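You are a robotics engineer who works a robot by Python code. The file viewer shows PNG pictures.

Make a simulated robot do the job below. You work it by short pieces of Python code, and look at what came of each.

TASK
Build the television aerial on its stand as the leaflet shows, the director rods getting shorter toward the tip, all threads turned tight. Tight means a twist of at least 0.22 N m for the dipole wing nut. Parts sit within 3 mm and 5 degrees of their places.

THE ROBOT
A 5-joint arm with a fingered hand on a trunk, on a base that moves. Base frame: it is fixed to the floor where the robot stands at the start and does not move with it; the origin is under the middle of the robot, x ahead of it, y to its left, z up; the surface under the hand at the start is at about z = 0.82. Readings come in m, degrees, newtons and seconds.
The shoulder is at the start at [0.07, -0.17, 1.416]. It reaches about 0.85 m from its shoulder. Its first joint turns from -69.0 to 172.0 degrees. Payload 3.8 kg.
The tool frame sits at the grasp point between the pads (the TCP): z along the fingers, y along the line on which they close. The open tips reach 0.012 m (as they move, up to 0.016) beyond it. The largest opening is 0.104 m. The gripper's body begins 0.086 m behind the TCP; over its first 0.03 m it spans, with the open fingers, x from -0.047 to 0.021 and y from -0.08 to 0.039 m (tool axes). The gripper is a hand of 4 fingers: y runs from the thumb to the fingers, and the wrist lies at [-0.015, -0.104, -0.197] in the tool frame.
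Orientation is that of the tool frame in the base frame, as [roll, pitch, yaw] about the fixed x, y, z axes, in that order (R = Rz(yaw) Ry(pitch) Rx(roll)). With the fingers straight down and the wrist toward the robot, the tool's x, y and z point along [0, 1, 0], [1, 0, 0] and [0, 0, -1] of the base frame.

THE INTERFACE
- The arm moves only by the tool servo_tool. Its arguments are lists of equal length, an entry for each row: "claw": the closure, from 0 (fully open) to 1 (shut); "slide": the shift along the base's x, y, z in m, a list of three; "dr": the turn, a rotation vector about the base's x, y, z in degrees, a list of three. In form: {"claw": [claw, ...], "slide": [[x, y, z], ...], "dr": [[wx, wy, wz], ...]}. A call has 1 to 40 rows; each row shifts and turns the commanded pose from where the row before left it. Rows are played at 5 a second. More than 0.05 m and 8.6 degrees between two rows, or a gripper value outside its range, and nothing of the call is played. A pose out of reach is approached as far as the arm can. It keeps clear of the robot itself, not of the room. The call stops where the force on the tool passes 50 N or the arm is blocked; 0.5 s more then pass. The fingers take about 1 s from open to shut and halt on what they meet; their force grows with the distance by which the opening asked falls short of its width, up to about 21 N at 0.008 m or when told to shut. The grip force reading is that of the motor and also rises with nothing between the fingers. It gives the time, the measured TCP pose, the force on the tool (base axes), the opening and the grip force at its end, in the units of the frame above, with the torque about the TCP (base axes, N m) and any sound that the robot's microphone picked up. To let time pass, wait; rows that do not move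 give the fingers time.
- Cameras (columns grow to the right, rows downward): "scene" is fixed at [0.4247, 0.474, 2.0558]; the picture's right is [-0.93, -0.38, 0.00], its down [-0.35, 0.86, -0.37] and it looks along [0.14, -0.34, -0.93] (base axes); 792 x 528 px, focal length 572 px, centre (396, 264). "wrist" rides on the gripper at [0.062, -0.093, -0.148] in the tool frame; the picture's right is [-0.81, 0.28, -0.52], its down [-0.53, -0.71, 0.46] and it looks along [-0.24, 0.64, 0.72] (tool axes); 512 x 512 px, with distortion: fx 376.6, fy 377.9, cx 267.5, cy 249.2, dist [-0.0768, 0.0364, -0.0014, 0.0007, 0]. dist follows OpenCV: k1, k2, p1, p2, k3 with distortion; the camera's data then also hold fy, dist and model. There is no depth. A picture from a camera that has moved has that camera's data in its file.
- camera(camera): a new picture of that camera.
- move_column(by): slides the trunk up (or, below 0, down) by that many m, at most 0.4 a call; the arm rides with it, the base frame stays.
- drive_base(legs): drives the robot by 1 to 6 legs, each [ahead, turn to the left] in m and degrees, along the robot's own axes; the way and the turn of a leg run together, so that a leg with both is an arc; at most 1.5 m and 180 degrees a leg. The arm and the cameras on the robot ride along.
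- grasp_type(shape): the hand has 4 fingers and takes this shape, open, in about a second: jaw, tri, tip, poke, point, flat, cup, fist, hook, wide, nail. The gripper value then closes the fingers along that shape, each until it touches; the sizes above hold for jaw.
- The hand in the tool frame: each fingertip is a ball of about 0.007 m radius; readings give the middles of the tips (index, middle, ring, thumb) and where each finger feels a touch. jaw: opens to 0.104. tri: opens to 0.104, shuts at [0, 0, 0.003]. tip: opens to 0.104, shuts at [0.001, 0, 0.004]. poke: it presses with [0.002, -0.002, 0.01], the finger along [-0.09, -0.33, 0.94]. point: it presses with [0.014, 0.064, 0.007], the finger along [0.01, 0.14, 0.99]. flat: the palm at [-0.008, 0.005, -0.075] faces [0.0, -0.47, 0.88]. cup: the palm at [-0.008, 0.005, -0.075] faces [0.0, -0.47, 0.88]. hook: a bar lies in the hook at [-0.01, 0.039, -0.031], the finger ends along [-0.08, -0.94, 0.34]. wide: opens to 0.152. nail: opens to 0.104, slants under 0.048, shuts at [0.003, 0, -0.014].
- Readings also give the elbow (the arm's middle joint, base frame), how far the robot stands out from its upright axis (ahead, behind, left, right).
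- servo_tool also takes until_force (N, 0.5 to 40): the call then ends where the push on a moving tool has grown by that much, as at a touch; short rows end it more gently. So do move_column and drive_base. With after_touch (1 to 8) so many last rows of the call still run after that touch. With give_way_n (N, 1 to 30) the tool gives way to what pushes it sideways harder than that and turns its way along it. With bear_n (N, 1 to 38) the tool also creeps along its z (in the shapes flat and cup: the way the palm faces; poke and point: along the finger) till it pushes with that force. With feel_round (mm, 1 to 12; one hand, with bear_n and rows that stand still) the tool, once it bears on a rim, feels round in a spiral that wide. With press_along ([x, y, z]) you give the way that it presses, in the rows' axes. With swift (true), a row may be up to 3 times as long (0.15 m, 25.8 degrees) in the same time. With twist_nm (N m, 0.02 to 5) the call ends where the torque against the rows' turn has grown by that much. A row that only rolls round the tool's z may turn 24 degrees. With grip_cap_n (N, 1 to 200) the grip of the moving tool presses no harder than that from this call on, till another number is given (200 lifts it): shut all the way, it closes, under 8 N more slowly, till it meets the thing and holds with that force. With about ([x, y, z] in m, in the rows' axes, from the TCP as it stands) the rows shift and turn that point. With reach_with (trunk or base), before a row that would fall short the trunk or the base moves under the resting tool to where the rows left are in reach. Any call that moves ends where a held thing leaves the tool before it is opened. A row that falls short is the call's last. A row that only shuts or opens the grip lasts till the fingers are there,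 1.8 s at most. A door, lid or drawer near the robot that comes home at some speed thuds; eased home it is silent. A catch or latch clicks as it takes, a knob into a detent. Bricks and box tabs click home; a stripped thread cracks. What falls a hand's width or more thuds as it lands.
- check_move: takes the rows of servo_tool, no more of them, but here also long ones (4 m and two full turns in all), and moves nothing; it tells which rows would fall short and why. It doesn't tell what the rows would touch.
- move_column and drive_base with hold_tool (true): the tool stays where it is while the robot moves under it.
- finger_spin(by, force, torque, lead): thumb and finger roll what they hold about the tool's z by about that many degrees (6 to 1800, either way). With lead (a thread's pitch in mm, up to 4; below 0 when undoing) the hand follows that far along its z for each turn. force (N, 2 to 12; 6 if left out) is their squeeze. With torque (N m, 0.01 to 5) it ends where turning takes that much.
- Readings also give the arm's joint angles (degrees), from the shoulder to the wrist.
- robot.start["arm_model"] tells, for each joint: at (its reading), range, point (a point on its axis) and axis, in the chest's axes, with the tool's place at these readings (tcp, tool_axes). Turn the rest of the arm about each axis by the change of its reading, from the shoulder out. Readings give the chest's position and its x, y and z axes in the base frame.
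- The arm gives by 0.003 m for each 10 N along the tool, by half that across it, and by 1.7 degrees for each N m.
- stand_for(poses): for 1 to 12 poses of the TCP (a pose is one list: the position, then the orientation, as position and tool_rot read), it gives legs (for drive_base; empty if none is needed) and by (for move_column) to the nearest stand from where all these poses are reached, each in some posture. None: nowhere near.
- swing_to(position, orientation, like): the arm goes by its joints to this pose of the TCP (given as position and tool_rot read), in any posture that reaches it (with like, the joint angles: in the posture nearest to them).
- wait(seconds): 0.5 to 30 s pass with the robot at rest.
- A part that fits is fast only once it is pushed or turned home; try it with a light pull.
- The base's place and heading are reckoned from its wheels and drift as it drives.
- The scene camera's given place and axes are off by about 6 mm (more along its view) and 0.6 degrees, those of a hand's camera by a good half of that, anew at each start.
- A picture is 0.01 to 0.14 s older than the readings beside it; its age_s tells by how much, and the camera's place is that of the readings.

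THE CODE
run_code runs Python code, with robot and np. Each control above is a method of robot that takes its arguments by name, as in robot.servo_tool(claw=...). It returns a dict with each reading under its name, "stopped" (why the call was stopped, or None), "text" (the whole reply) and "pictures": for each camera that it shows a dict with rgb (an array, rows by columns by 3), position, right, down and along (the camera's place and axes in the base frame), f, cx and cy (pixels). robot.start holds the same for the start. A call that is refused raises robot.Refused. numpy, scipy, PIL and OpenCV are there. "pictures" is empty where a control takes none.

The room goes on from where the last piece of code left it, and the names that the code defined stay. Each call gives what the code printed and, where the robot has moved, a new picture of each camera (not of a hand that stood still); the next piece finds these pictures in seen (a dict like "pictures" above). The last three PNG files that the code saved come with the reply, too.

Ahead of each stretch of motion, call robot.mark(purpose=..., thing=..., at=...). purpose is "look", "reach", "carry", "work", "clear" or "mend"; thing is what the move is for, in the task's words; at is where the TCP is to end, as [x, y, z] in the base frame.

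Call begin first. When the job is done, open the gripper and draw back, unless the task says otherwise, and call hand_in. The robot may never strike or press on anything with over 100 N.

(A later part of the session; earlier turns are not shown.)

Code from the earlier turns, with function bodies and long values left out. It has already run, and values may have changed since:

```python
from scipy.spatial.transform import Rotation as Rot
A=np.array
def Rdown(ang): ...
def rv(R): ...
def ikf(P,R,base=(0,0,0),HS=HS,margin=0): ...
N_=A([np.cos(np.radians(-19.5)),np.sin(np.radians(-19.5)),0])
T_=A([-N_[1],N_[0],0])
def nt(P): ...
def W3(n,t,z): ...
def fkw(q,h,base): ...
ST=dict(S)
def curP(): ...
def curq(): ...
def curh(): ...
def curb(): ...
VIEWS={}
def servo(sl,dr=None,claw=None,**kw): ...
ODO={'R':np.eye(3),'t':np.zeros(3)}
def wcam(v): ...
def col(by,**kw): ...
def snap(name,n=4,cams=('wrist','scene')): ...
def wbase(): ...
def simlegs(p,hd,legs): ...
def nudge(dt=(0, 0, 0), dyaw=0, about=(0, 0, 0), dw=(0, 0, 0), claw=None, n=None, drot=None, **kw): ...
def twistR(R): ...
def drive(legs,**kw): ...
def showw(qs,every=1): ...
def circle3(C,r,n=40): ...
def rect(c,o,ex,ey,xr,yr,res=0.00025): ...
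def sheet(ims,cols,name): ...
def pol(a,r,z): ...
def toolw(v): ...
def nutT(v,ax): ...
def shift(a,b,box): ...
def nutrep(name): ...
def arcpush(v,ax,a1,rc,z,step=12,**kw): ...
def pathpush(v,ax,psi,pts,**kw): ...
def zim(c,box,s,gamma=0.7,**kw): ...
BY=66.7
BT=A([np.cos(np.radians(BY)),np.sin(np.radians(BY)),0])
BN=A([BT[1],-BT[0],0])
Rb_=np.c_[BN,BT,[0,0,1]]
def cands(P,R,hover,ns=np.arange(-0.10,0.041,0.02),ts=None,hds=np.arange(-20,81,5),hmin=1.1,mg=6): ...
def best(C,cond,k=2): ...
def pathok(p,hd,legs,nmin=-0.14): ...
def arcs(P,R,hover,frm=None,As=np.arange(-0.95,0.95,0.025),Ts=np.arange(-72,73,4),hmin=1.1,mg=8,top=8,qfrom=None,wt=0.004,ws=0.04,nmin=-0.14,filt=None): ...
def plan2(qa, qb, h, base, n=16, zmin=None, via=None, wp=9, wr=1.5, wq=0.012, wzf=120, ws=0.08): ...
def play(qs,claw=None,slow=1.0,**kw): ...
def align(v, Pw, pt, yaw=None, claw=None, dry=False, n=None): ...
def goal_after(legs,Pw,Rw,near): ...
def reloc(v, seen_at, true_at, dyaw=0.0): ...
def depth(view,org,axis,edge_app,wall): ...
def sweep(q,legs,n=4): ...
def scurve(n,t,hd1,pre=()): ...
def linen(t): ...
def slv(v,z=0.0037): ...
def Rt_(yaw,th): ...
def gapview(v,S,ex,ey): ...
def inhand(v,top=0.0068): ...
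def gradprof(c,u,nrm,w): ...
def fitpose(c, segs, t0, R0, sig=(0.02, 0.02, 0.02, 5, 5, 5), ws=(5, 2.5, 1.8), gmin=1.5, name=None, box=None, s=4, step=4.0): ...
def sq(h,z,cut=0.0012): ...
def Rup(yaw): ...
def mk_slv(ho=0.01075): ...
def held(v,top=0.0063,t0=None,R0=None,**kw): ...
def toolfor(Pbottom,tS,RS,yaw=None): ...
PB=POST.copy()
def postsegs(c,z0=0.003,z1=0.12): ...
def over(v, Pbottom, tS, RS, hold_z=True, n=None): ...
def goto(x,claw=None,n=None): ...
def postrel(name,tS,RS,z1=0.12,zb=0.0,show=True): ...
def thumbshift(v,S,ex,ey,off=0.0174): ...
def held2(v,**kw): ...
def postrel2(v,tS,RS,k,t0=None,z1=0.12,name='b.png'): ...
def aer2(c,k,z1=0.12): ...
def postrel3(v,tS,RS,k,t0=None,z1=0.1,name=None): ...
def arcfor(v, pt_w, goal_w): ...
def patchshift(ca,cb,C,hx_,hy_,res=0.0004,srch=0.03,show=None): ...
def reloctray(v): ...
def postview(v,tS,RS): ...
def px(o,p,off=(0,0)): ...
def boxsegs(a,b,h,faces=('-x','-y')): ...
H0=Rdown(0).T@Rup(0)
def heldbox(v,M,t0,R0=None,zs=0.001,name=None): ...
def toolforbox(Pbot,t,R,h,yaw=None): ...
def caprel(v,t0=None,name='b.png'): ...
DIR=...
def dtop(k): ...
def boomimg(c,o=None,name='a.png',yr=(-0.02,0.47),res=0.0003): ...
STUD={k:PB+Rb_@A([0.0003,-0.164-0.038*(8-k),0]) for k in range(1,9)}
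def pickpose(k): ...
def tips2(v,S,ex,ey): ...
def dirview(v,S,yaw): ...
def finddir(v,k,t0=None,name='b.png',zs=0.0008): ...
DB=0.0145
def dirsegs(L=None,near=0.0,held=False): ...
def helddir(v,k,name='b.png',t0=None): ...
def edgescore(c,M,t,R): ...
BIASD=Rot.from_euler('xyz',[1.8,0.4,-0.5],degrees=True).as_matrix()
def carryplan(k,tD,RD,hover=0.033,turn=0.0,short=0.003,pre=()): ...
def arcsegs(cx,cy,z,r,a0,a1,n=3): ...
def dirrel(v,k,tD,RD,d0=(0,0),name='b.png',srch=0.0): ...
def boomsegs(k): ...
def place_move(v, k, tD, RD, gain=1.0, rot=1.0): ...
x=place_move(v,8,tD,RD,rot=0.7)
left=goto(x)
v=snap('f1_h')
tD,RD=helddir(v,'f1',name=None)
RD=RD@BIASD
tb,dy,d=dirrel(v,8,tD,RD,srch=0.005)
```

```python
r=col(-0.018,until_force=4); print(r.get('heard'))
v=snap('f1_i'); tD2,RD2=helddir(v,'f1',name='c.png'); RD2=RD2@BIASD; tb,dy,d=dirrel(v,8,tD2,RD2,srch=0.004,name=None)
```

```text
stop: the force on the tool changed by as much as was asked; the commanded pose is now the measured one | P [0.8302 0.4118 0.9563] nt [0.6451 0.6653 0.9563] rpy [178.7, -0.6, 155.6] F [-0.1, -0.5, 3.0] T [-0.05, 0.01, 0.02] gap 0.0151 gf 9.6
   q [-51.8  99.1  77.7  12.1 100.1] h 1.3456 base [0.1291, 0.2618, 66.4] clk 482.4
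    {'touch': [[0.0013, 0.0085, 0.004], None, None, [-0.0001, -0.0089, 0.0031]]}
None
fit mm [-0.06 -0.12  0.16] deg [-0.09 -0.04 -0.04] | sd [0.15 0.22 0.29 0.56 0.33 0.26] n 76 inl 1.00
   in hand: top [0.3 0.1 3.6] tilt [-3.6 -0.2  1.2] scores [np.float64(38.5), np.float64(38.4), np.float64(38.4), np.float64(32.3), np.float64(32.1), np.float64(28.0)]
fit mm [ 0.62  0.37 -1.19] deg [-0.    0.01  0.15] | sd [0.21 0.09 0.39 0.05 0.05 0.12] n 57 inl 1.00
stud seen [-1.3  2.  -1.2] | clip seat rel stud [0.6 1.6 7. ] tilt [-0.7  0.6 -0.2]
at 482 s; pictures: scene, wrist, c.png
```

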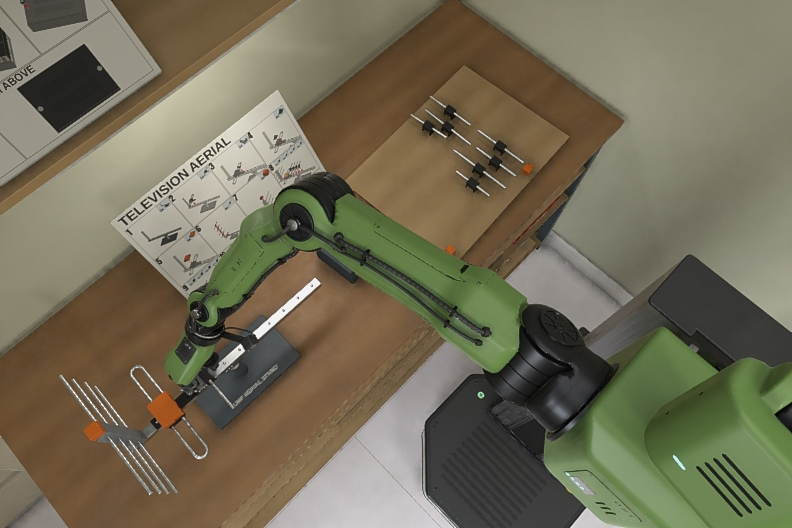

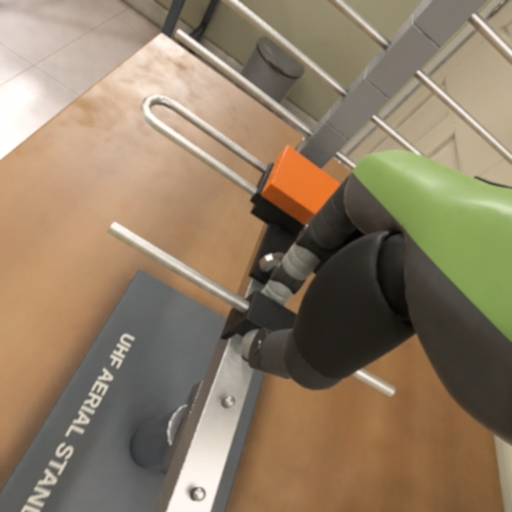

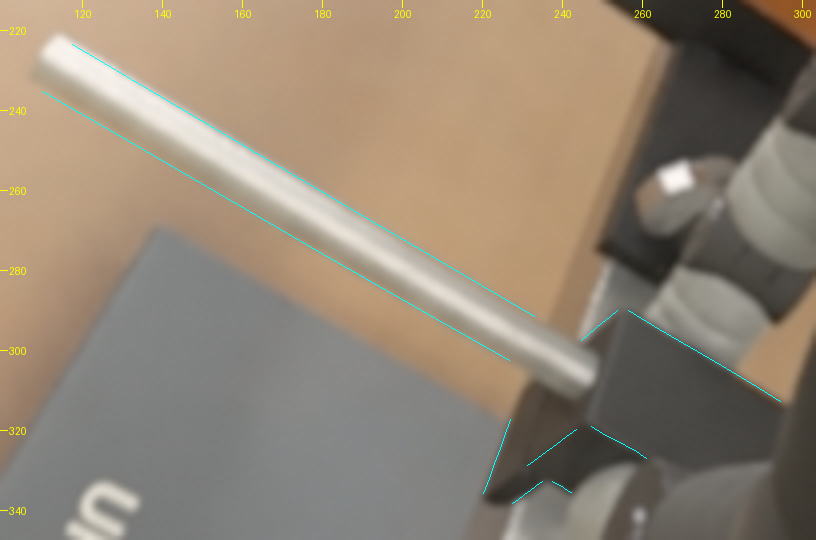

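```python
r=drive([[-0.0016,0]]); print(r.get('heard'))
v=snap('f1_j'); tD2,RD2=helddir(v,'f1',name='c.png'); RD2=RD2@BIASD; tb,dy,d=dirrel(v,8,tD2,RD2,srch=0.004,name=None)
```

```text
stop: None | P [0.8292 0.4089 0.9547] nt [0.6451 0.6622 0.9547] rpy [178.8, -0.5, 155.7] F [0.2, 0.8, 0.2] T [0.0, -0.01, -0.02] gap 0.0151 gf 10.3
   q [-51.8  99.1  77.8  12.1 100. ] h 1.3461 base [0.1327, 0.2613, 66.3] clk 483.0
    {'touch': [[0.0005, 0.0089, 0.0035], None, None, [-0.0003, -0.0097, 0.003]]}
   base by wheels [0.0347 0.2955] hd 66.7 | by command [0.0343 0.2952] hd 66.7
None
fit mm [-0.06 -0.11  0.14] deg [-0.09 -0.04 -0.04] | sd [0.15 0.22 0.29 0.57 0.33 0.26] n 76 inl 1.00
   in hand: top [ 0.2 -0.1  3.6] tilt [-3.1 -0.5  0.9] scores [np.float64(39.0), np.float64(39.0), np.float64(39.0), np.float64(33.8), np.float64(33.6), np.float64(28.6)]
fit mm [ 0.64  0.21 -0.96] deg [-0.    0.01  0.1 ] | sd [0.21 0.09 0.38 0.05 0.05 0.12] n 57 inl 1.00
stud seen [-0.6  1.1 -1. ] | clip seat rel stud [0. 0. 7.] tilt [-0.1  0.3 -0.5]
at 483 s; pictures: scene, wrist, c.png
```

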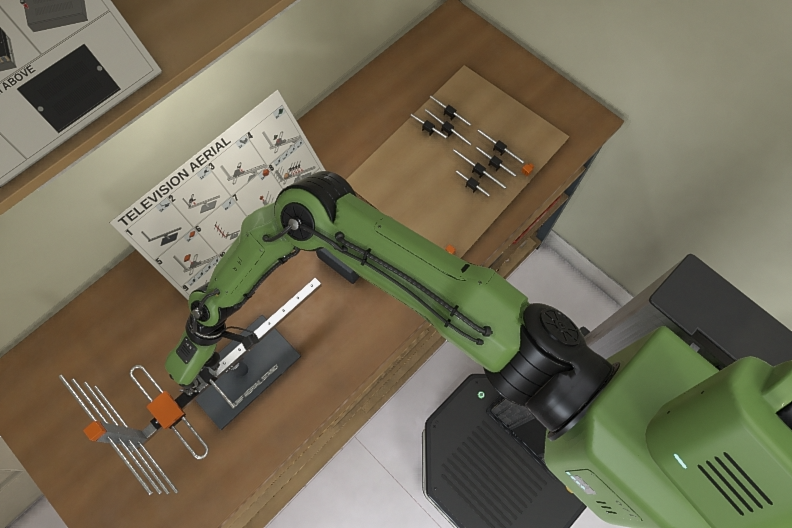

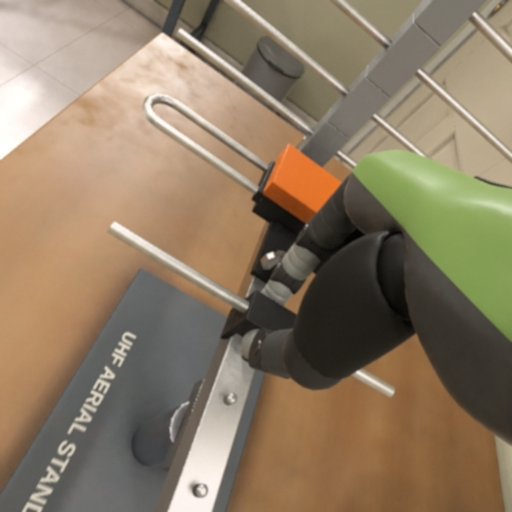

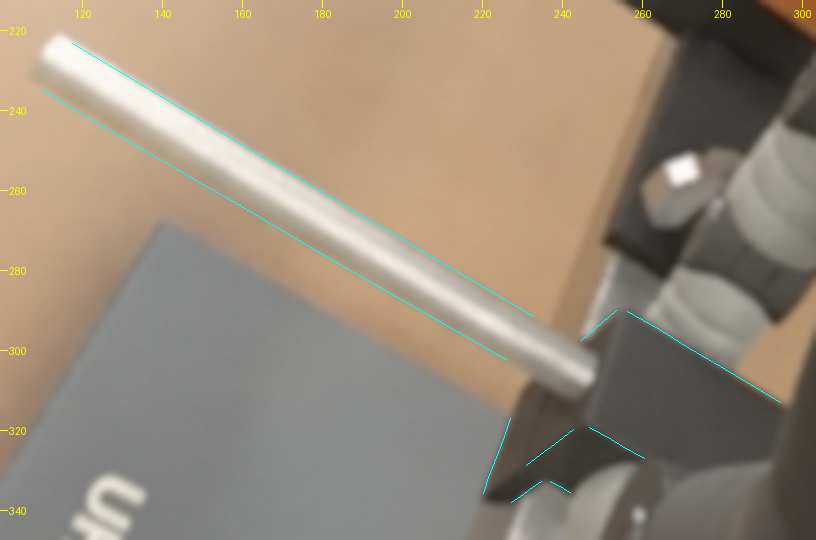

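```python
robot.mark(purpose='work',thing='longest director rod',at=(curP()+[0,0,-0.007]).tolist())
r=col(-0.014,until_force=9); print(r.get('heard'))
v=snap('f1_k'); tD2,RD2=helddir(v,'f1',name='c.png'); RD2=RD2@BIASD; tb,dy,d=dirrel(v,8,tD2,RD2,srch=0.004,name=None)
```

```text
stop: the force on the tool changed by as much as was asked; the commanded pose is now the measured one | P [0.8297 0.4099 0.9499] nt [0.6453 0.6633 0.9499] rpy [178.8, -0.5, 155.7] F [-1.5, -1.4, 3.0] T [0.01, 0.01, 0.0] gap 0.0153 gf 10.3
   q [-51.8  99.4  77.4  12.6 100.3] h 1.3356 base [0.1327, 0.2613, 66.3] clk 484.4
    {'touch': [[0.0017, 0.0086, 0.0027], None, None, [0.001, -0.0095, 0.004]], 'heard': 'snap'}
snap
fit mm [-0.07 -0.1   0.15] deg [-0.09 -0.08 -0.06] | sd [0.15 0.2  0.29 0.59 0.34 0.24] n 77 inl 1.00
   in hand: top [-0.3 -1.1  3.7] tilt [-1.  -0.8  0.9] scores [np.float64(38.2), np.float64(38.1), np.float64(34.1), np.float64(33.0), np.float64(29.2), np.float64(26.3)]
fit mm [ 0.57 -0.07 -1.01] deg [-0.    0.01  0.06] | sd [0.2  0.09 0.36 0.05 0.05 0.12] n 58 inl 1.00
stud seen [-1.3  0.1 -1. ] | clip seat rel stud [0.  0.6 1.2] tilt [ 2.   0.  -0.4]
at 484 s; pictures: scene, wrist, c.png
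```

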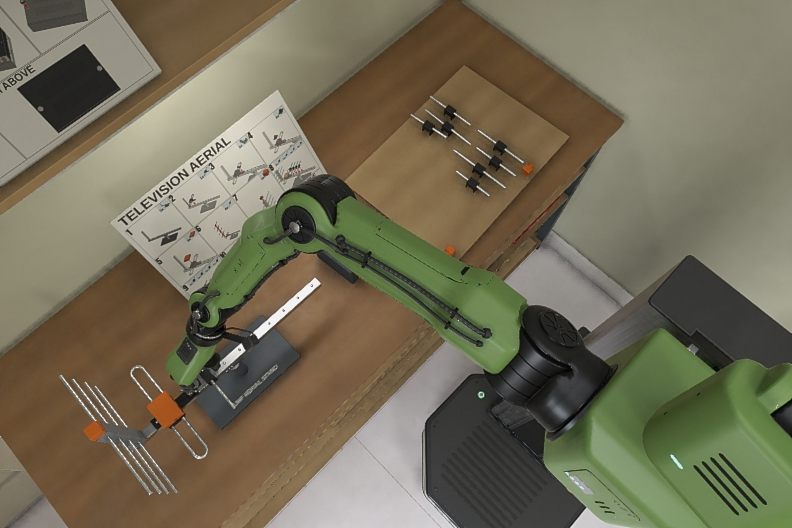

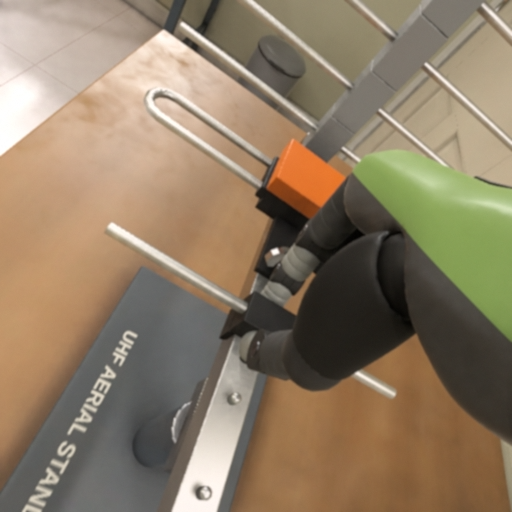

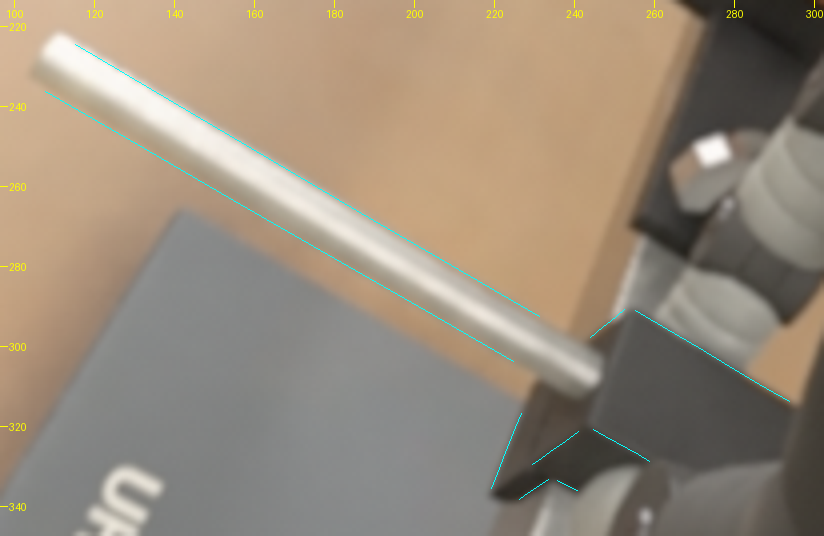

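```python
BIASD=Rot.from_euler('xyz',[0.3,0.4,-0.1],degrees=True).as_matrix()
reloc(v,tb,STUD[8],dy)
robot.mark(purpose='clear',thing='longest director rod',at=(curP()+[0,0,0.1]).tolist())
r=servo([[0,0,0]]*3,claw=[0.805]*3)
print(ST['fingertips'],ST['touch'])
Pg,Rw=pickpose('n3')
for lg in ([-0.385,0],[-0.385,-3],[-0.385,-6],[-0.385,-10]):
    p1,h1=simlegs(*wbase(),[lg]); print(lg,nt(p1)[:2].round(3),round(h1,1),goal_after([lg],Pg,Rw,[-55,55,60,30,50]).round(3))
```

```text
base now [0.0327 0.2952] 66.64
stop: None | P [0.8312 0.4111 0.9494] nt [0.6463 0.665  0.9494] rpy [178.8, -0.5, 155.7] F [-1.2, -1.1, 3.0] T [-0.04, 0.06, 0.0] gap 0.0195 gf 0.0
   q [-51.9  99.5  77.4  12.5 100.5] h 1.3368 base [0.1327, 0.2613, 66.3] clk 486.0
    {'mean force': [-1.27, -0.91, 3.59], 'touch': [None, None, None, [0.0043, -0.0169, 0.0088]], "joints allow a turn about the tool's z of": [0.0, 0.0]}
[[0.0011, 0.0139, 0.0036], [-0.0085, -0.0024, -0.0586], [-0.0253, -0.0042, -0.0662], [0.0006, -0.0181, 0.003]] [None, None, None, [0.0043, -0.0169, 0.0088]]
[-0.385, 0] [ 0.009 -0.089] 66.6 [-55.05   50.237  54.982  38.124  47.049   1.443]
[-0.385, -3] [-0.001 -0.088] 63.6 [-56.196  54.475  58.505  36.643  48.815   1.428]
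[-0.385, -6] [-0.011 -0.087] 60.6 [-57.053  58.793  61.453  35.546  50.638   1.413]
[-0.385, -10] [-0.024 -0.085] 56.6 [-57.809  64.651  64.645  34.609  53.149   1.392]
at 486 s; pictures: scene, wrist
```

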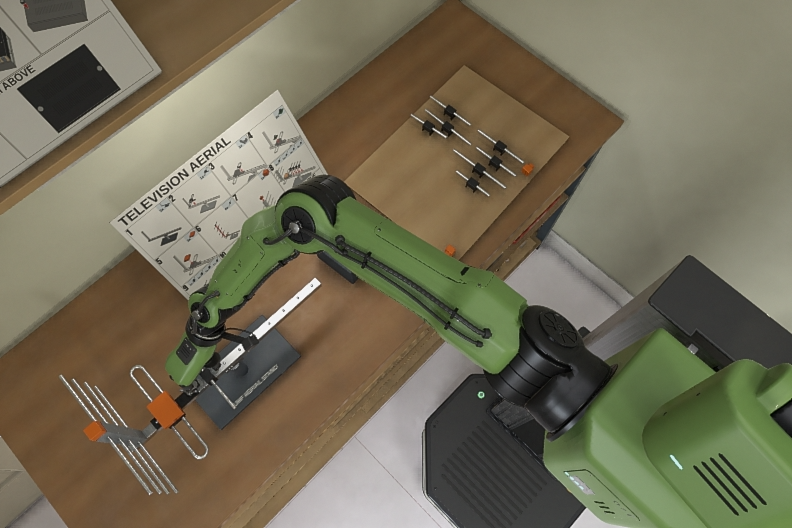

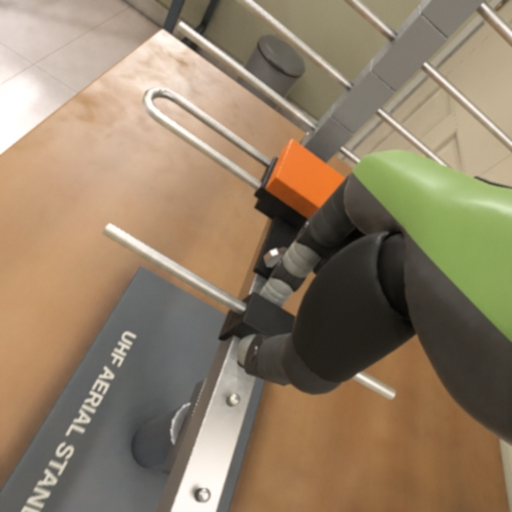

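```python
r=col(1.453-curh())
v=snap('f1_up'); boomimg(wcam(v),name='c.png',yr=(0.08,0.3),res=0.0002)
DEP=0.0052
Pg,Rw=pickpose('n3'); robot.mark(purpose='reach',thing='second director rod',at=Pg.tolist())
r=drive([[-0.38,-3]])
v=snap('n3_a'); boomimg(wcam(v))
```

```text
stop: None | P [0.8312 0.4097 1.0654] nt [0.6468 0.6637 1.0654] rpy [178.8, -0.5, 155.7] F [-0.6, -0.7, -0.4] T [-0.05, 0.0, 0.01] gap 0.0216 gf 0.2
   q [-51.8  99.3  77.5  12.4 100.2] h 1.4522 base [0.1327, 0.2613, 66.3] clk 487.9
stop: None | P [0.6784 0.035  1.0659] nt [0.6278 0.2594 1.0659] rpy [178.9, -0.5, 152.9] F [-1.1, -0.3, -0.6] T [-0.02, 0.03, -0.03] gap 0.0216 gf 0.1
   q [-51.8  99.3  77.5  12.5 100.2] h 1.4532 base [-0.0254, -0.0823, 63.7] clk 490.5
   base by wheels [ 0.0006 -0.0784] hd 63.9 | by command [-0.0003 -0.0834] hd 63.6
at 490 s; pictures: scene, wrist, c.png, a.png
```

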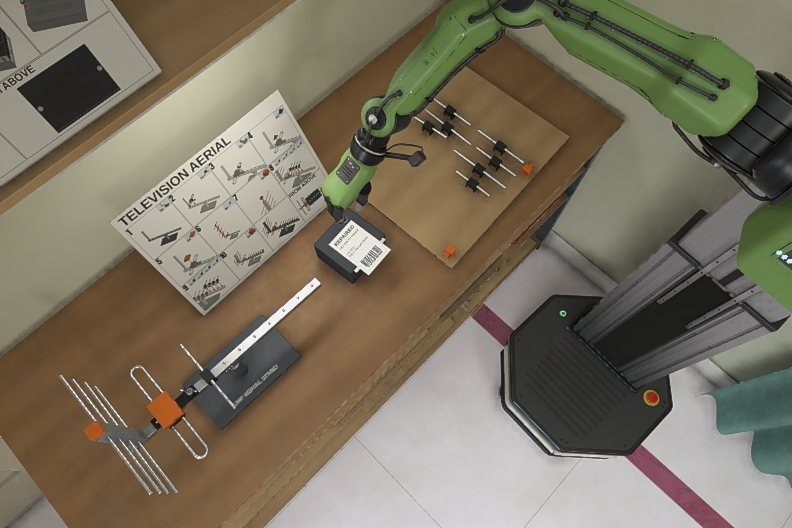

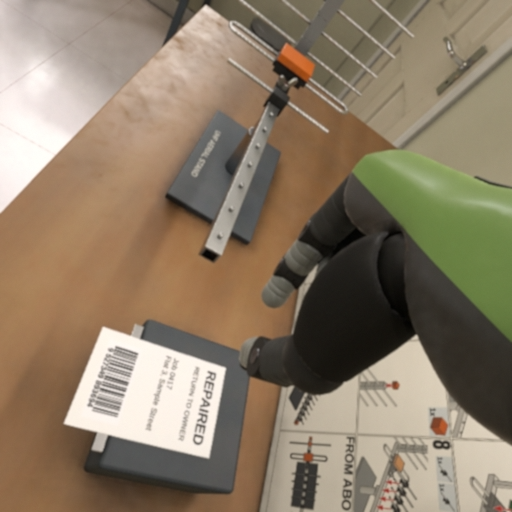

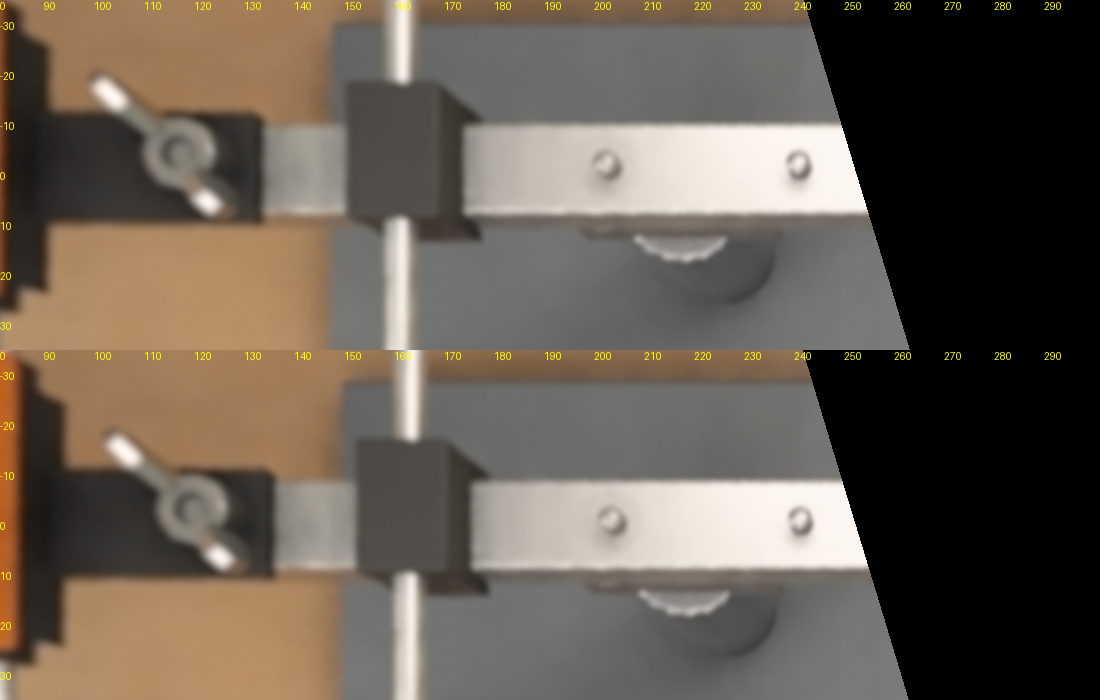

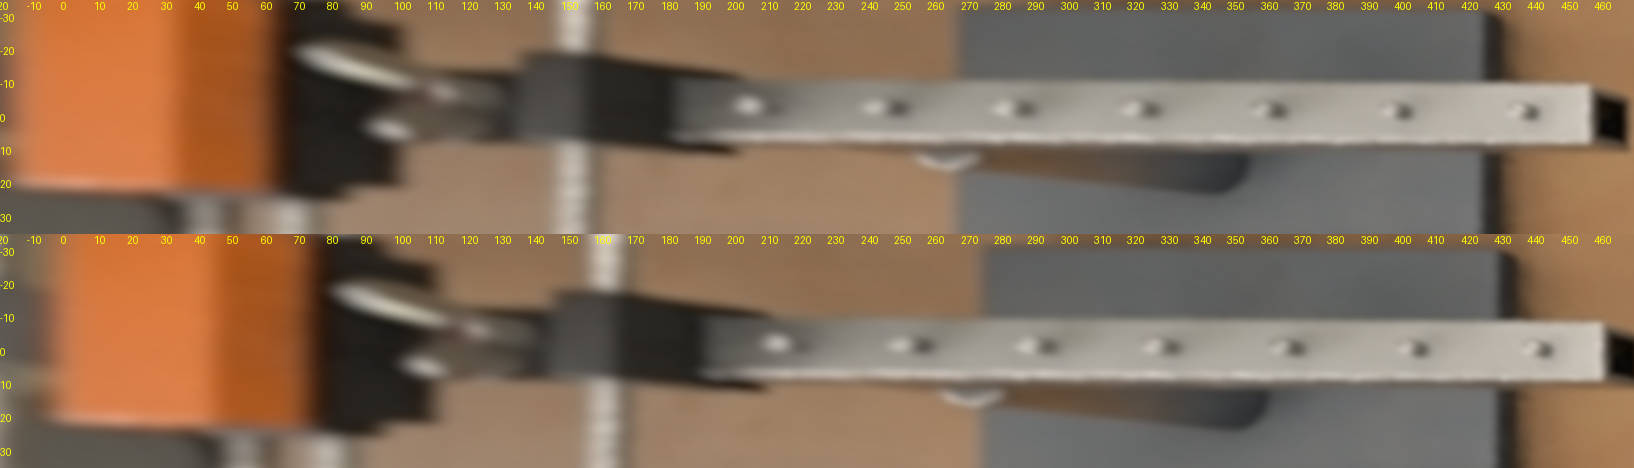

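```python
TIP=PB-BT*0.4475+BN*0.0005
def boomloc2(v,y1=0.22,srch=0.03,name=None,apply=True):
    c=wcam(v); E=[((-0.009,0.002,0),(-0.009,y1,0)),((0.009,0.002,0),(0.009,y1,0))]; Tp=[((-0.008,0,0),(0.008,0,0))]
    Es=[((s*0.009,y,0),(s*0.009,y+0.02,0)) for s in (-1,1) for y in np.arange(0.03,y1-0.019,0.02)]
    best=max(((edgescore(c,Es,TIP+BN*x,Rup(BY+a)),x,a) for x in np.arange(-0.02,0.0201,0.001) for a in np.arange(-2,2.01,0.4)))
    t0=TIP+BN*best[1]; R0=Rup(BY+best[2])
    # the tip: last place along the boom where the top is still bright
    ys=np.arange(-srch,srch+0.01,0.0003); im=rect(c,t0,R0[:,1],R0[:,0],(-srch,srch+0.01),(-0.006,0.006),0.0003).mean((0,2)); g=np.gradient(im); y=ys[:len(g)][np.argmax(g)]
    t,R=fitpose(c,E+Tp,t0+R0[:,1]*y,R0,sig=(0.02,0.02,0.0003,0.02,0.02,1),ws=(2,1.5),name=name); dy=twistR(R@Rup(0).T@Rdown(0))[0]-BY
    print('tip seen',((t-TIP)@Rb_*1000).round(1),'dyaw %.2f'%dy)
    if apply: reloc(v,t,TIP,dy)
    return t,dy
t_,dy=boomloc2(v,name='b.png')
d1=patchshift(wcam(VIEWS['r1_a']),wcam(v),W3(0.63,0.27,0.881),0.05,0.022,srch=0.02)
x=goal_after([],Pg,Rw,[-56,55,58,36,49]); print(x,curh())
qs=plan2(curq(),x[:5],curh(),curb(),zmin=0.93); showw(qs,3)
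```

```text
fit mm [-0.49  0.09 -0.  ] deg [ 0.   -0.   -0.16] | sd [0.21 0.37 0.3  0.02 0.02 0.1 ] n 32 inl 1.00
tip seen [ 0.5 -9.5 -0. ] dyaw -0.16
base now [ 0.0011 -0.0756] 63.8
  patch [0.63 0.27] shift [0.8 2.7] score 0.95
[-56.2554  53.2407  56.6645  38.4484  47.7062   1.432 ] 1.4532
[-52.  99.  78.  12. 100.] tcp [0.624 0.273 1.066] yaw 63 lean 1 knuckle [0.631 0.322 1.107] cam [0.551 0.185 1.212]
[-53.  89.  77.  16.  87.] tcp [0.614 0.207 1.016] yaw 67 lean 1 knuckle [0.618 0.256 1.057] cam [0.55  0.116 1.165]
[-54.  80.  74.  22.  75.] tcp [0.603 0.139 0.974] yaw 71 lean 2 knuckle [0.604 0.189 1.015] cam [0.547 0.045 1.124]
[-57.  74.  70.  29.  66.] tcp [0.592 0.07  0.946] yaw 76 lean 3 knuckle [0.589 0.12  0.986] cam [ 0.545 -0.026  1.097]
[-59.  68.  65.  37.  58.] tcp [0.583 0.006 0.93 ] yaw 79 lean 3 knuckle [0.578 0.056 0.97 ] cam [ 0.544 -0.094  1.082]
[-58.  58.  59.  39.  50.] tcp [ 0.569 -0.066  0.893] yaw 74 lean 1 knuckle [ 0.568 -0.016  0.933] cam [ 0.516 -0.163  1.042]
at 490 s; pictures: b.png
```

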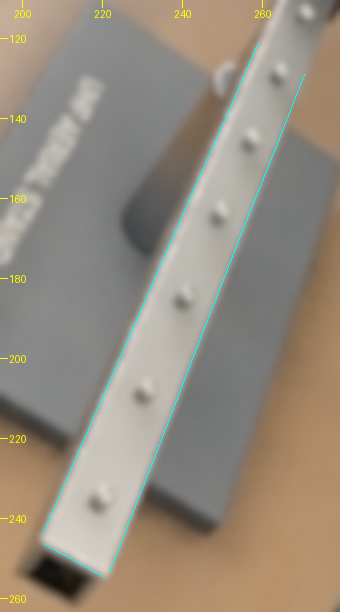

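```python
reloc(v,TIP+d1*0.6,TIP)
x=goal_after([],Pg,Rw,[-56,55,58,36,49]); print(x,curh())
r=play(plan2(curq(),x[:5],curh(),curb(),zmin=0.93),claw=0.765)
def finddir(v,k,t0=None,name='b.png',zs=0.0006,srch=0.008):
    c=wcam(v); M=dirsegs(near=-0.002)[:6]; R0=Rup(DIR[k][2]); t0=dtop(k) if t0 is None else t0
    if srch:
        G=np.arange(-srch,srch+1e-9,0.001); _,x,y=max((edgescore(c,M,t0+N_*x+T_*y,R0),x,y) for x in G for y in G); t0=t0+N_*x+T_*y
    t,R=fitpose(c,M,t0,R0,sig=(0.02,0.02,zs,0.05,0.05,2),ws=(2,1.5),name=name); print('seen',(nt(t-dtop(k))*1000).round(1),'yaw %.1f'%twistR(R@Rup(0).T@Rdown(0))[0]); return t,R
v=snap('n3_b'); t1,R1=finddir(v,'n3'); D=tips2(v,t1,N_,T_)
```

```text
base now [ 0.0006 -0.0773] 63.8
[-56.2385  53.3942  56.8395  38.2634  47.8604   1.4317] 1.4532
stop: None | P [ 0.4994 -0.2841  0.8747] nt [ 0.5656 -0.1011  0.8747] rpy [-180.0, 0.0, 160.4] F [-0.1, -0.4, 0.2] T [-0.02, 0.0, -0.08] gap 0.0249 gf 0.0
   q [-56.3  53.5  56.8  38.4  48. ] h 1.4535 base [-0.0254, -0.0823, 63.7] clk 493.8
    {"joints allow a turn about the tool's z of": [0.0, 0.0]}
fit mm [-0.23 -0.01  0.02] deg [-0.    0.   -0.25] | sd [0.18 0.32 0.53 0.05 0.05 0.51] n 24 inl 1.00
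seen [-4.2 -1.   0. ] yaw 70.3
index, thumb rel top [[5.3, 16.5, 14.8], [5.5, -21.2, 15.4]] yaw/lean [70.7  0.1]
at 494 s; pictures: scene, wrist, b.png
```

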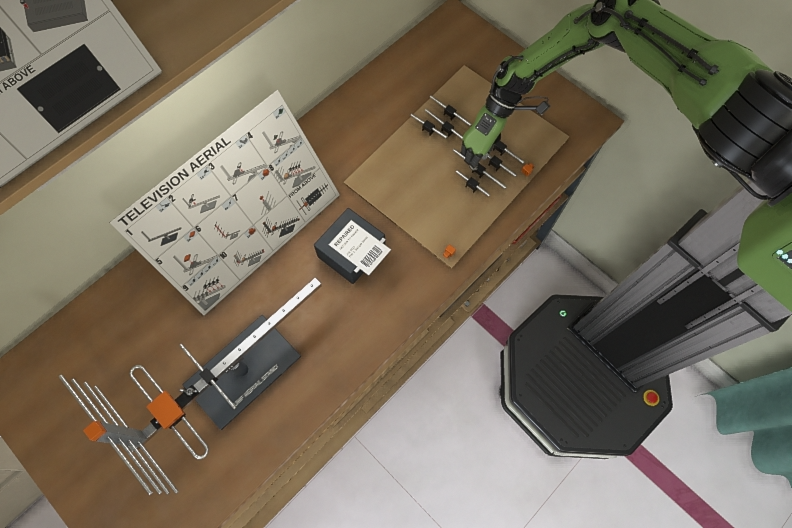

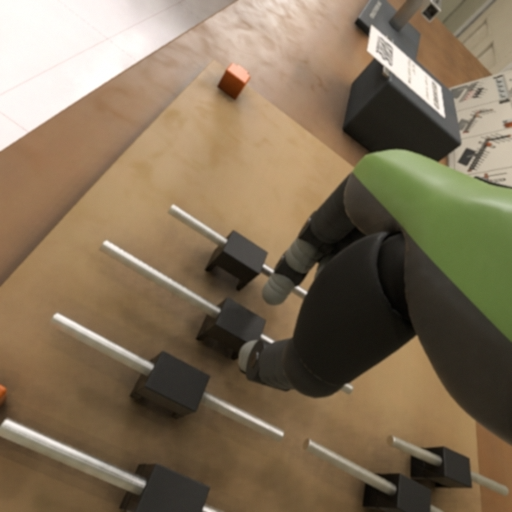

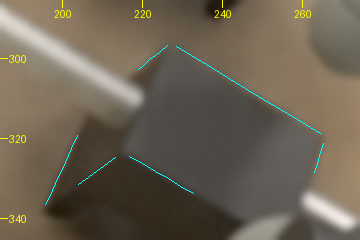

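```python
def pick_align(v,k,t1,gain=0.9,dy=0.0):
    D=tips2(v,t1,N_,T_); d=-(N_*D[:,0].mean()+T_*(D[:,1].mean()-dy)); return d,D
d,D=pick_align(v,'n3',t1); reloc(v,t1,dtop('n3'))
rise=nudge(dw=d*0.9)
v=snap('n3_c'); t1,R1=finddir(v,'n3',srch=0.004,name=None); d,D=pick_align(v,'n3',t1)
if np.abs(d).max()<0.0022:
    r=col(-D[:,2].mean()-DEP,until_force=3)
    v=snap('n3_d'); t1,R1=finddir(v,'n3',t1,srch=0.003,name=None); D=tips2(v,t1,N_,T_)
```

```text
index, thumb rel top [[5.3, 16.5, 14.8], [5.5, -21.2, 15.4]] yaw/lean [70.7  0.1]
base now [ 0.0055 -0.0774] 63.82
stop: None | P [ 0.4944 -0.281   0.873 ] nt [ 0.5598 -0.0998  0.873 ] rpy [-180.0, 0.1, 160.4] F [0.3, -0.2, -0.2] T [0.0, 0.04, -0.03] gap 0.0249 gf 0.0
   q [-56.3  53.1  57.8  37.3  47.6] h 1.4535 base [-0.0254, -0.0823, 63.7] clk 494.4
    {"joints allow a turn about the tool's z of": [0.0, 0.0]}
fit mm [0.41 0.21 0.07] deg [-0.    0.   -0.17] | sd [0.19 0.32 0.53 0.05 0.05 0.52] n 24 inl 1.00
seen [-0.6  0.2  0.1] yaw 70.4
index, thumb rel top [[1.2, 17.8, 13.4], [1.5, -19.9, 14.1]] yaw/lean [70.7  0.1]
stop: None | P [ 0.4965 -0.2816  0.8529] nt [ 0.562  -0.0997  0.8529] rpy [179.9, 0.1, 160.4] F [-0.6, 0.1, 0.2] T [0.0, -0.02, 0.0] gap 0.0249 gf 0.0
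   q [-56.2  53.1  57.8  37.3  47.6] h 1.434 base [-0.0254, -0.0823, 63.7] clk 496.1
fit mm [ 0.04 -0.02  0.11] deg [-0.    0.   -0.45] | sd [0.2  0.34 0.49 0.05 0.05 0.45] n 26 inl 1.00
seen [0.4 0.2 0.2] yaw 70.2
index, thumb rel top [[0.5, 18.1, -6.1], [0.6, -19.6, -5.6]] yaw/lean [70.5  0.1]
at 496 s; pictures: scene, wrist
```

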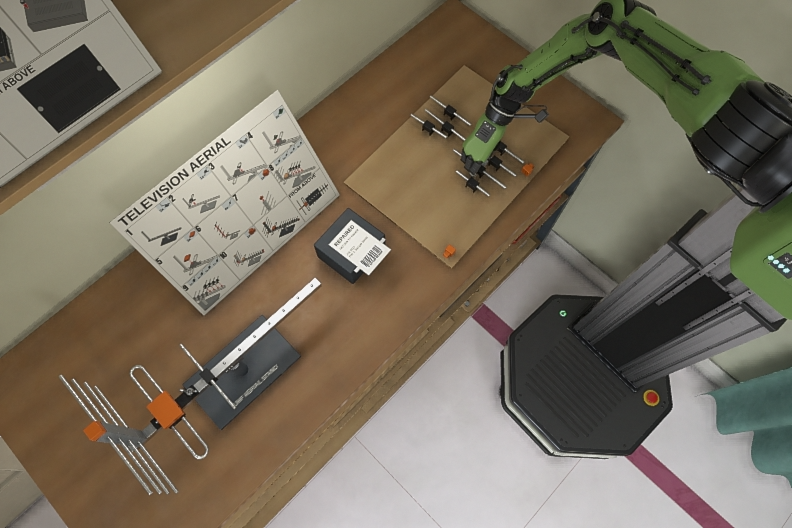

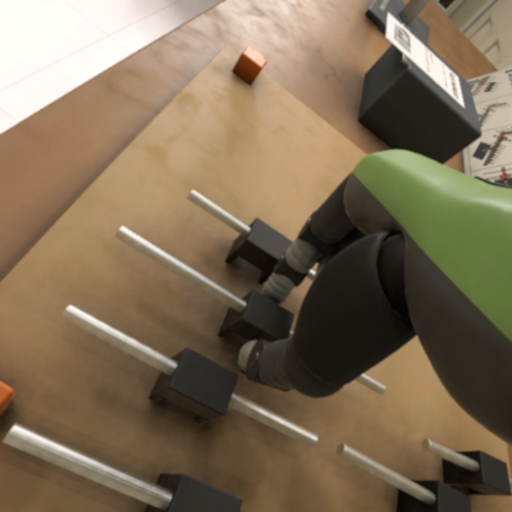

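```python
r=servo([[0,0,0]]*3,claw=[0.85,1,1],grip_cap_n=10)
robot.mark(purpose='carry',thing='second director rod',at=(STUD[7]+[0,0,0.013]).tolist())
r=col(0.038); print(ST['fingertips'],ST['touch'])
v=snap('n3_f'); tD,RD=helddir(v,'n3',t0=H0@A([0,0,0.002])); RD=RD@BIASD
legs,x=carryplan(7,tD,RD,turn=3)
qs=plan2(curq(),x[:5],curh(),curb(),via=A([0,0,0.03])); showw(qs,2); sweep(x,legs)
```

```text
stop: None | P [ 0.4964 -0.2816  0.8531] nt [ 0.5619 -0.0997  0.8531] rpy [179.9, 0.1, 160.4] F [-0.3, 0.0, -0.5] T [-0.03, 0.02, 0.01] gap 0.0199 gf 9.9
   q [-56.2  53.1  57.8  37.3  47.6] h 1.4342 base [-0.0254, -0.0823, 63.7] clk 497.6
    {'mean force': [0.02, 0.09, 0.01], 'touch': [[0.0003, 0.0093, 0.002], None, None, [0.0008, -0.0087, 0.0024]], "joints allow a turn about the tool's z of": [0.0, 0.0]}
stop: None | P [ 0.4951 -0.2805  0.8905] nt [ 0.5603 -0.0991  0.8905] rpy [179.9, 0.1, 160.3] F [0.4, 0.7, -0.2] T [0.0, 0.05, 0.02] gap 0.02 gf 9.5
   q [-56.1  53.   57.7  37.3  47.5] h 1.4715 base [-0.0254, -0.0823, 63.7] clk 498.8
    {'touch': [[0.0016, 0.0089, 0.0039], None, None, [-0.0002, -0.0092, 0.0021]]}
[[0.0008, 0.0131, 0.0035], [-0.0078, -0.0031, -0.0577], [-0.025, -0.0053, -0.0661], [0.0006, -0.0157, 0.0018]] [[0.0016, 0.0089, 0.0039], None, None, [-0.0002, -0.0092, 0.0021]]
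fit mm [-0.1  -0.12  0.16] deg [-0.14 -0.11 -0.1 ] | sd [0.15 0.21 0.29 0.57 0.33 0.26] n 76 inl 1.00
   in hand: top [-1.   0.6  2.6] tilt [-2.5 -0.8  1.7] scores [np.float64(38.7), np.float64(38.7), np.float64(38.6), np.float64(38.3), np.float64(26.5), np.float64(26.4)]
[[0.452, 3.0]] [-50.647  76.587  77.687  11.587  78.177   1.472] base [0.047 0.372] 66.8
[-56.  53.  58.  37.  48.] tcp [ 0.563 -0.087  0.891] yaw 71 lean 0 knuckle [ 0.563 -0.037  0.931] cam [ 0.501 -0.181  1.039]
[-57.  57.  61.  36.  51.] tcp [ 0.57  -0.058  0.904] yaw 72 lean 1 knuckle [ 0.57  -0.008  0.944] cam [ 0.512 -0.153  1.052]
[-57.  60.  64.  34.  54.] tcp [ 0.577 -0.028  0.916] yaw 73 lean 1 knuckle [0.576 0.022 0.956] cam [ 0.522 -0.124  1.065]
[-57.  64.  66.  31.  57.] tcp [0.583 0.002 0.927] yaw 73 lean 2 knuckle [0.582 0.052 0.968] cam [ 0.529 -0.094  1.077]
[-56.  67.  69.  28.  61.] tcp [0.589 0.032 0.938] yaw 72 lean 2 knuckle [0.589 0.082 0.978] cam [ 0.534 -0.063  1.087]
[-55.  70.  71.  25.  65.] tcp [0.595 0.062 0.948] yaw 71 lean 2 knuckle [0.596 0.112 0.989] cam [ 0.537 -0.032  1.097]
[-53.  72.  73.  21.  69.] tcp [0.6   0.092 0.959] yaw 68 lean 2 knuckle [0.603 0.141 1.   ] cam [ 0.538 -0.001  1.107]
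[-52.  74.  75.  16.  74.] tcp [0.605 0.12  0.971] yaw 65 lean 2 knuckle [0.61  0.169 1.012] cam [0.537 0.03  1.117]
[-51.  77.  78.  12.  78.] tcp [0.61  0.149 0.983] yaw 62 lean 2 knuckle [0.617 0.197 1.025] cam [0.535 0.06  1.128]
sweep [[0.61, 0.149, 0.983], [0.619, 0.269, 0.983], [0.627, 0.389, 0.983], [0.633, 0.51, 0.983], [0.638, 0.63, 0.983]]
at 499 s; pictures: scene, wrist, b.png
```

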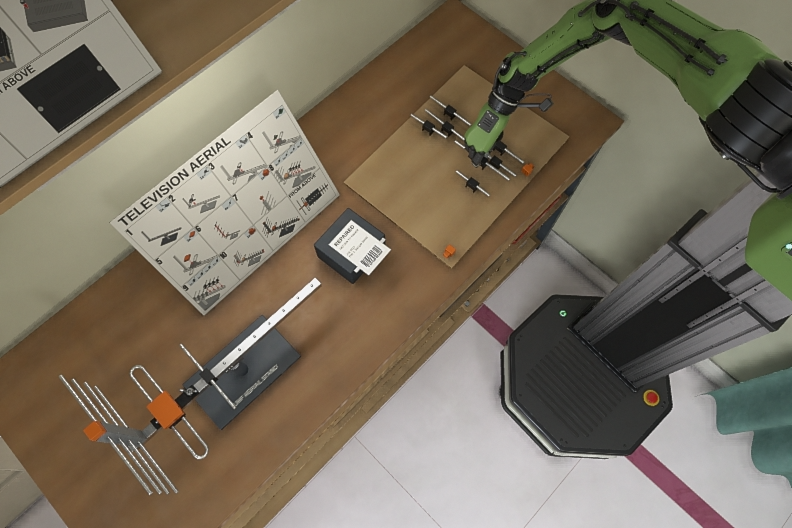

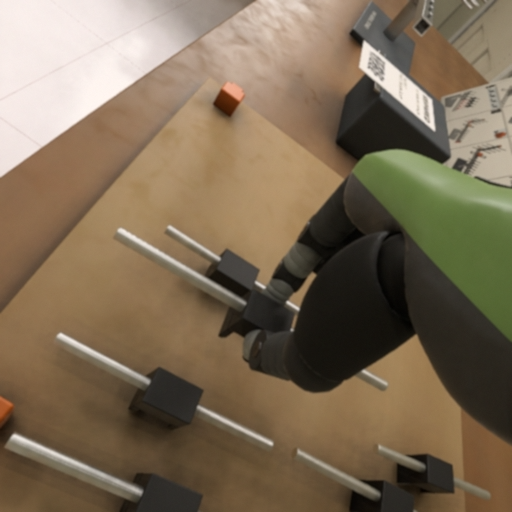

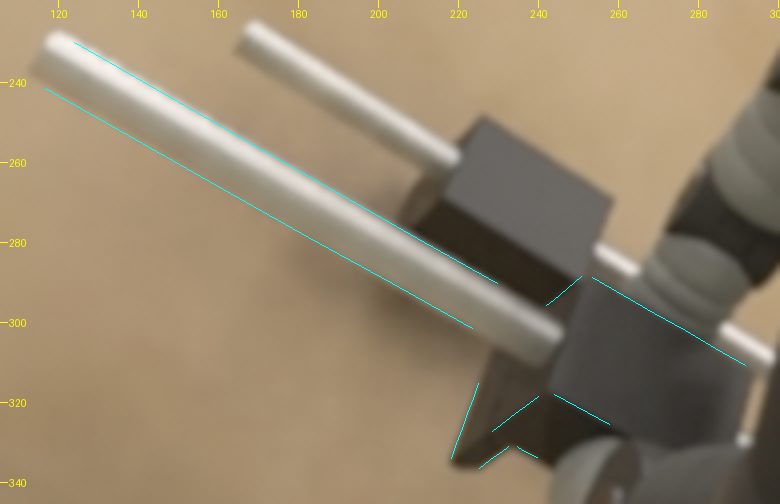

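```python
def carry(k,kd,tD,RD,turn=0.0,pre=(),short=0.0,hover=0.033):
    legs,x=carryplan(k,tD,RD,turn=turn,pre=pre,short=short,hover=hover)
    r=play(plan2(curq(),x[:5],curh(),curb(),via=A([0,0,0.03])))
    if any(abs(l[0])>1e-6 or abs(l[1])>1e-6 for l in legs): r=drive(legs)
    v=snap(kd+'_g'); tD,RD=helddir(v,kd,t0=tD,name='c.png'); RD=RD@BIASD
    tb,dy,d=dirrel(v,k,tD,RD,srch=0.018); return v,tD,RD,tb,dy,d
v,tD,RD,tb,dy,d=carry(7,'n3',tD,RD,turn=3.5)
```

```text
[[0.452, 3.5]] [-50.575  76.416  76.839  12.109  78.393   1.472] base [0.045 0.372] 67.3
stop: None | P [ 0.6227 -0.08    0.9836] nt [0.6137 0.1325 0.9836] rpy [177.6, -0.2, 151.8] F [-0.4, 0.3, -1.2] T [0.02, -0.01, 0.03] gap 0.02 gf 9.9
   q [-50.3  76.1  76.4  12.4  77.7] h 1.4735 base [-0.0254, -0.0823, 63.7] clk 501.6
    {'touch': [[0.0018, 0.0089, 0.0031], None, None, [-0.0002, -0.0086, 0.0019]], "joints allow a turn about the tool's z of": [0.0, 0.0]}
stop: None | P [0.8167 0.3785 0.9846] nt [0.6435 0.6294 0.9846] rpy [177.7, -0.7, 154.8] F [-0.3, -0.3, 0.5] T [0.03, 0.01, 0.02] gap 0.0187 gf 9.9
   q [-50.7  76.5  76.3  12.9  78.4] h 1.4704 base [0.1668, 0.3425, 67.1] clk 504.5
    {'touch': [[0.0004, 0.0091, 0.0034], None, None, [0.0014, -0.0087, 0.0023]]}
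   base by wheels [0.0465 0.3844] hd 66.9 | by command [0.0454 0.3727] hd 67.3
fit mm [-0.05 -0.09  0.13] deg [-0.02 -0.05 -0.05] | sd [0.14 0.21 0.29 0.58 0.34 0.26] n 72 inl 1.00
   in hand: top [-1.7 -0.2  3.1] tilt [-1.6 -1.2 -1.7] scores [np.float64(39.0), np.float64(38.8), np.float64(36.2), np.float64(35.1), np.float64(34.8), np.float64(32.9)]
fit mm [ 0.23 -0.16 -0.66] deg [-0.    0.    0.01] | sd [0.24 0.11 0.51 0.05 0.05 0.14] n 48 inl 1.00
stud seen [ 3.2 -6.3 -0.7] | clip seat rel stud [-1.5  5.1 34.4] tilt [ 0.8 -0.2 -3.2]
at 505 s; pictures: scene, wrist, c.png, b.png
```

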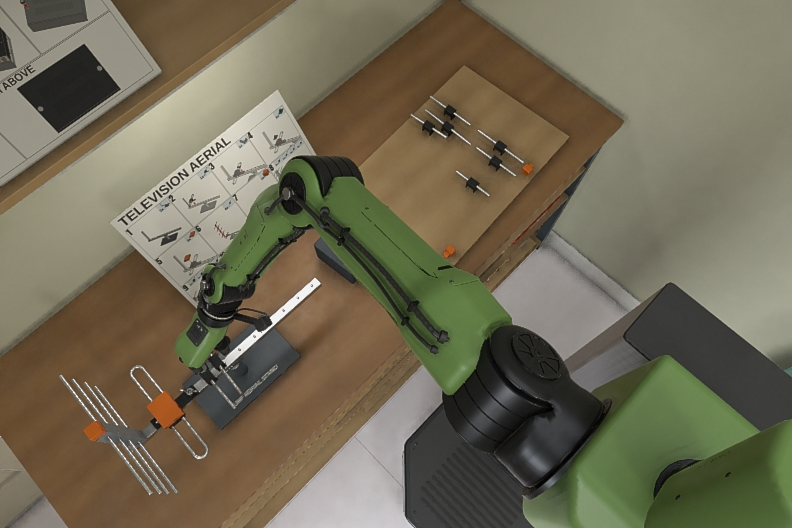

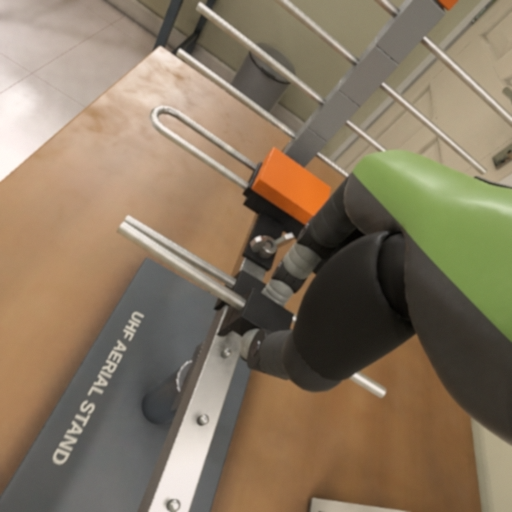

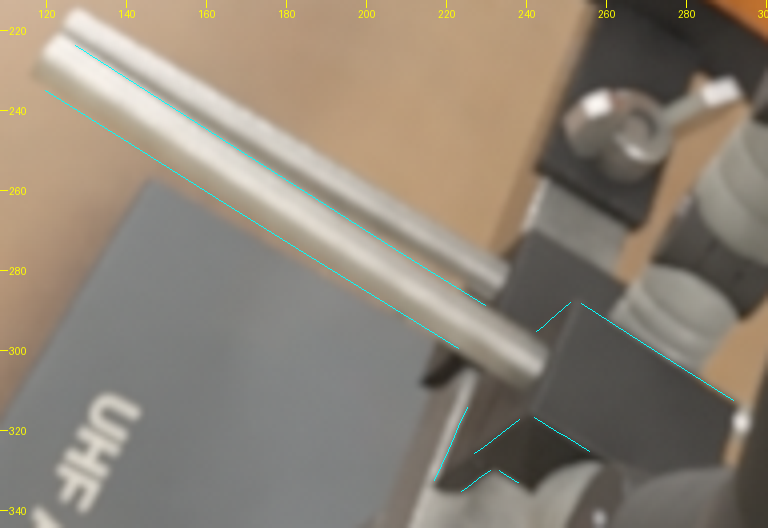

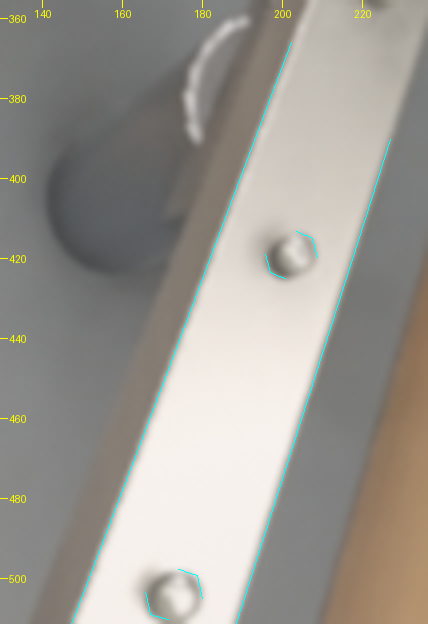

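```python
def approach(v,k,kd,tD,RD,tb,dy,rot=0.7,to=0.0155):
    reloc(v,tb,STUD[k],dy); x=place_move(v,k,tD,RD,rot=rot); left=goto(x)
    r=col(left+to)
    v=snap(kd+'_h'); tD,RD=helddir(v,kd,t0=tD,name='c.png'); RD=RD@BIASD; tb,dy,d=dirrel(v,k,tD,RD,srch=0.005); return v,tD,RD,tb,dy,d
v,tD,RD,tb,dy,d=approach(v,7,'n3',tD,RD,tb,dy)
```

```text
base now [0.0425 0.3793] 67.31
shift [  1.5  -4.9 -33.8] turn [-0.6  0.2  2.2] q [-51.61  77.24  75.2   15.54  77.53   1.44] rise of the hand 0.0014
stop: None | P [0.8182 0.3747 0.9839] nt [0.6462 0.6263 0.9839] rpy [178.1, -0.5, 156.9] F [-0.1, -0.1, 0.1] T [0.03, -0.04, 0.0] gap 0.0187 gf 10.1
   q [-51.3  76.9  75.1  15.3  77.1] h 1.4721 base [0.1668, 0.3425, 67.1] clk 505.4
    {'touch': [[0.0013, 0.0088, 0.0032], None, None, [0.0017, -0.0092, 0.0026]], "joints allow a turn about the tool's z of": [0.0, 0.0]}
stop: None | P [0.8171 0.3757 0.9644] nt [0.6448 0.6269 0.9644] rpy [178.3, -0.6, 156.8] F [0.0, -1.0, 1.6] T [-0.04, -0.03, 0.0] gap 0.0159 gf 10.3
   q [-51.4  77.1  75.   15.5  77.4] h 1.452 base [0.1668, 0.3425, 67.1] clk 506.3
    {'touch': [[0.0003, 0.0071, 0.0025], None, None, [-0.0002, -0.01, 0.0027]]}
fit mm [-0.04 -0.06  0.09] deg [-0.02 -0.03 -0.02] | sd [0.15 0.19 0.29 0.56 0.35 0.24] n 75 inl 1.00
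   in hand: top [-1.4 -1.4  3.6] tilt [-0.6 -1.8  2.5] scores [np.float64(36.5), np.float64(36.4), np.float64(27.9), np.float64(26.5), np.float64(26.3), np.float64(22.7)]
fit mm [ 0.06 -0.04 -0.72] deg [-0.    0.01  0.23] | sd [0.2  0.1  0.41 0.05 0.05 0.12] n 58 inl 1.00
stud seen [-0.   2.  -0.7] | clip seat rel stud [ 2.1 -0.4 16.5] tilt [ 1.4 -0.8  3. ]
at 506 s; pictures: scene, wrist, c.png, b.png
```

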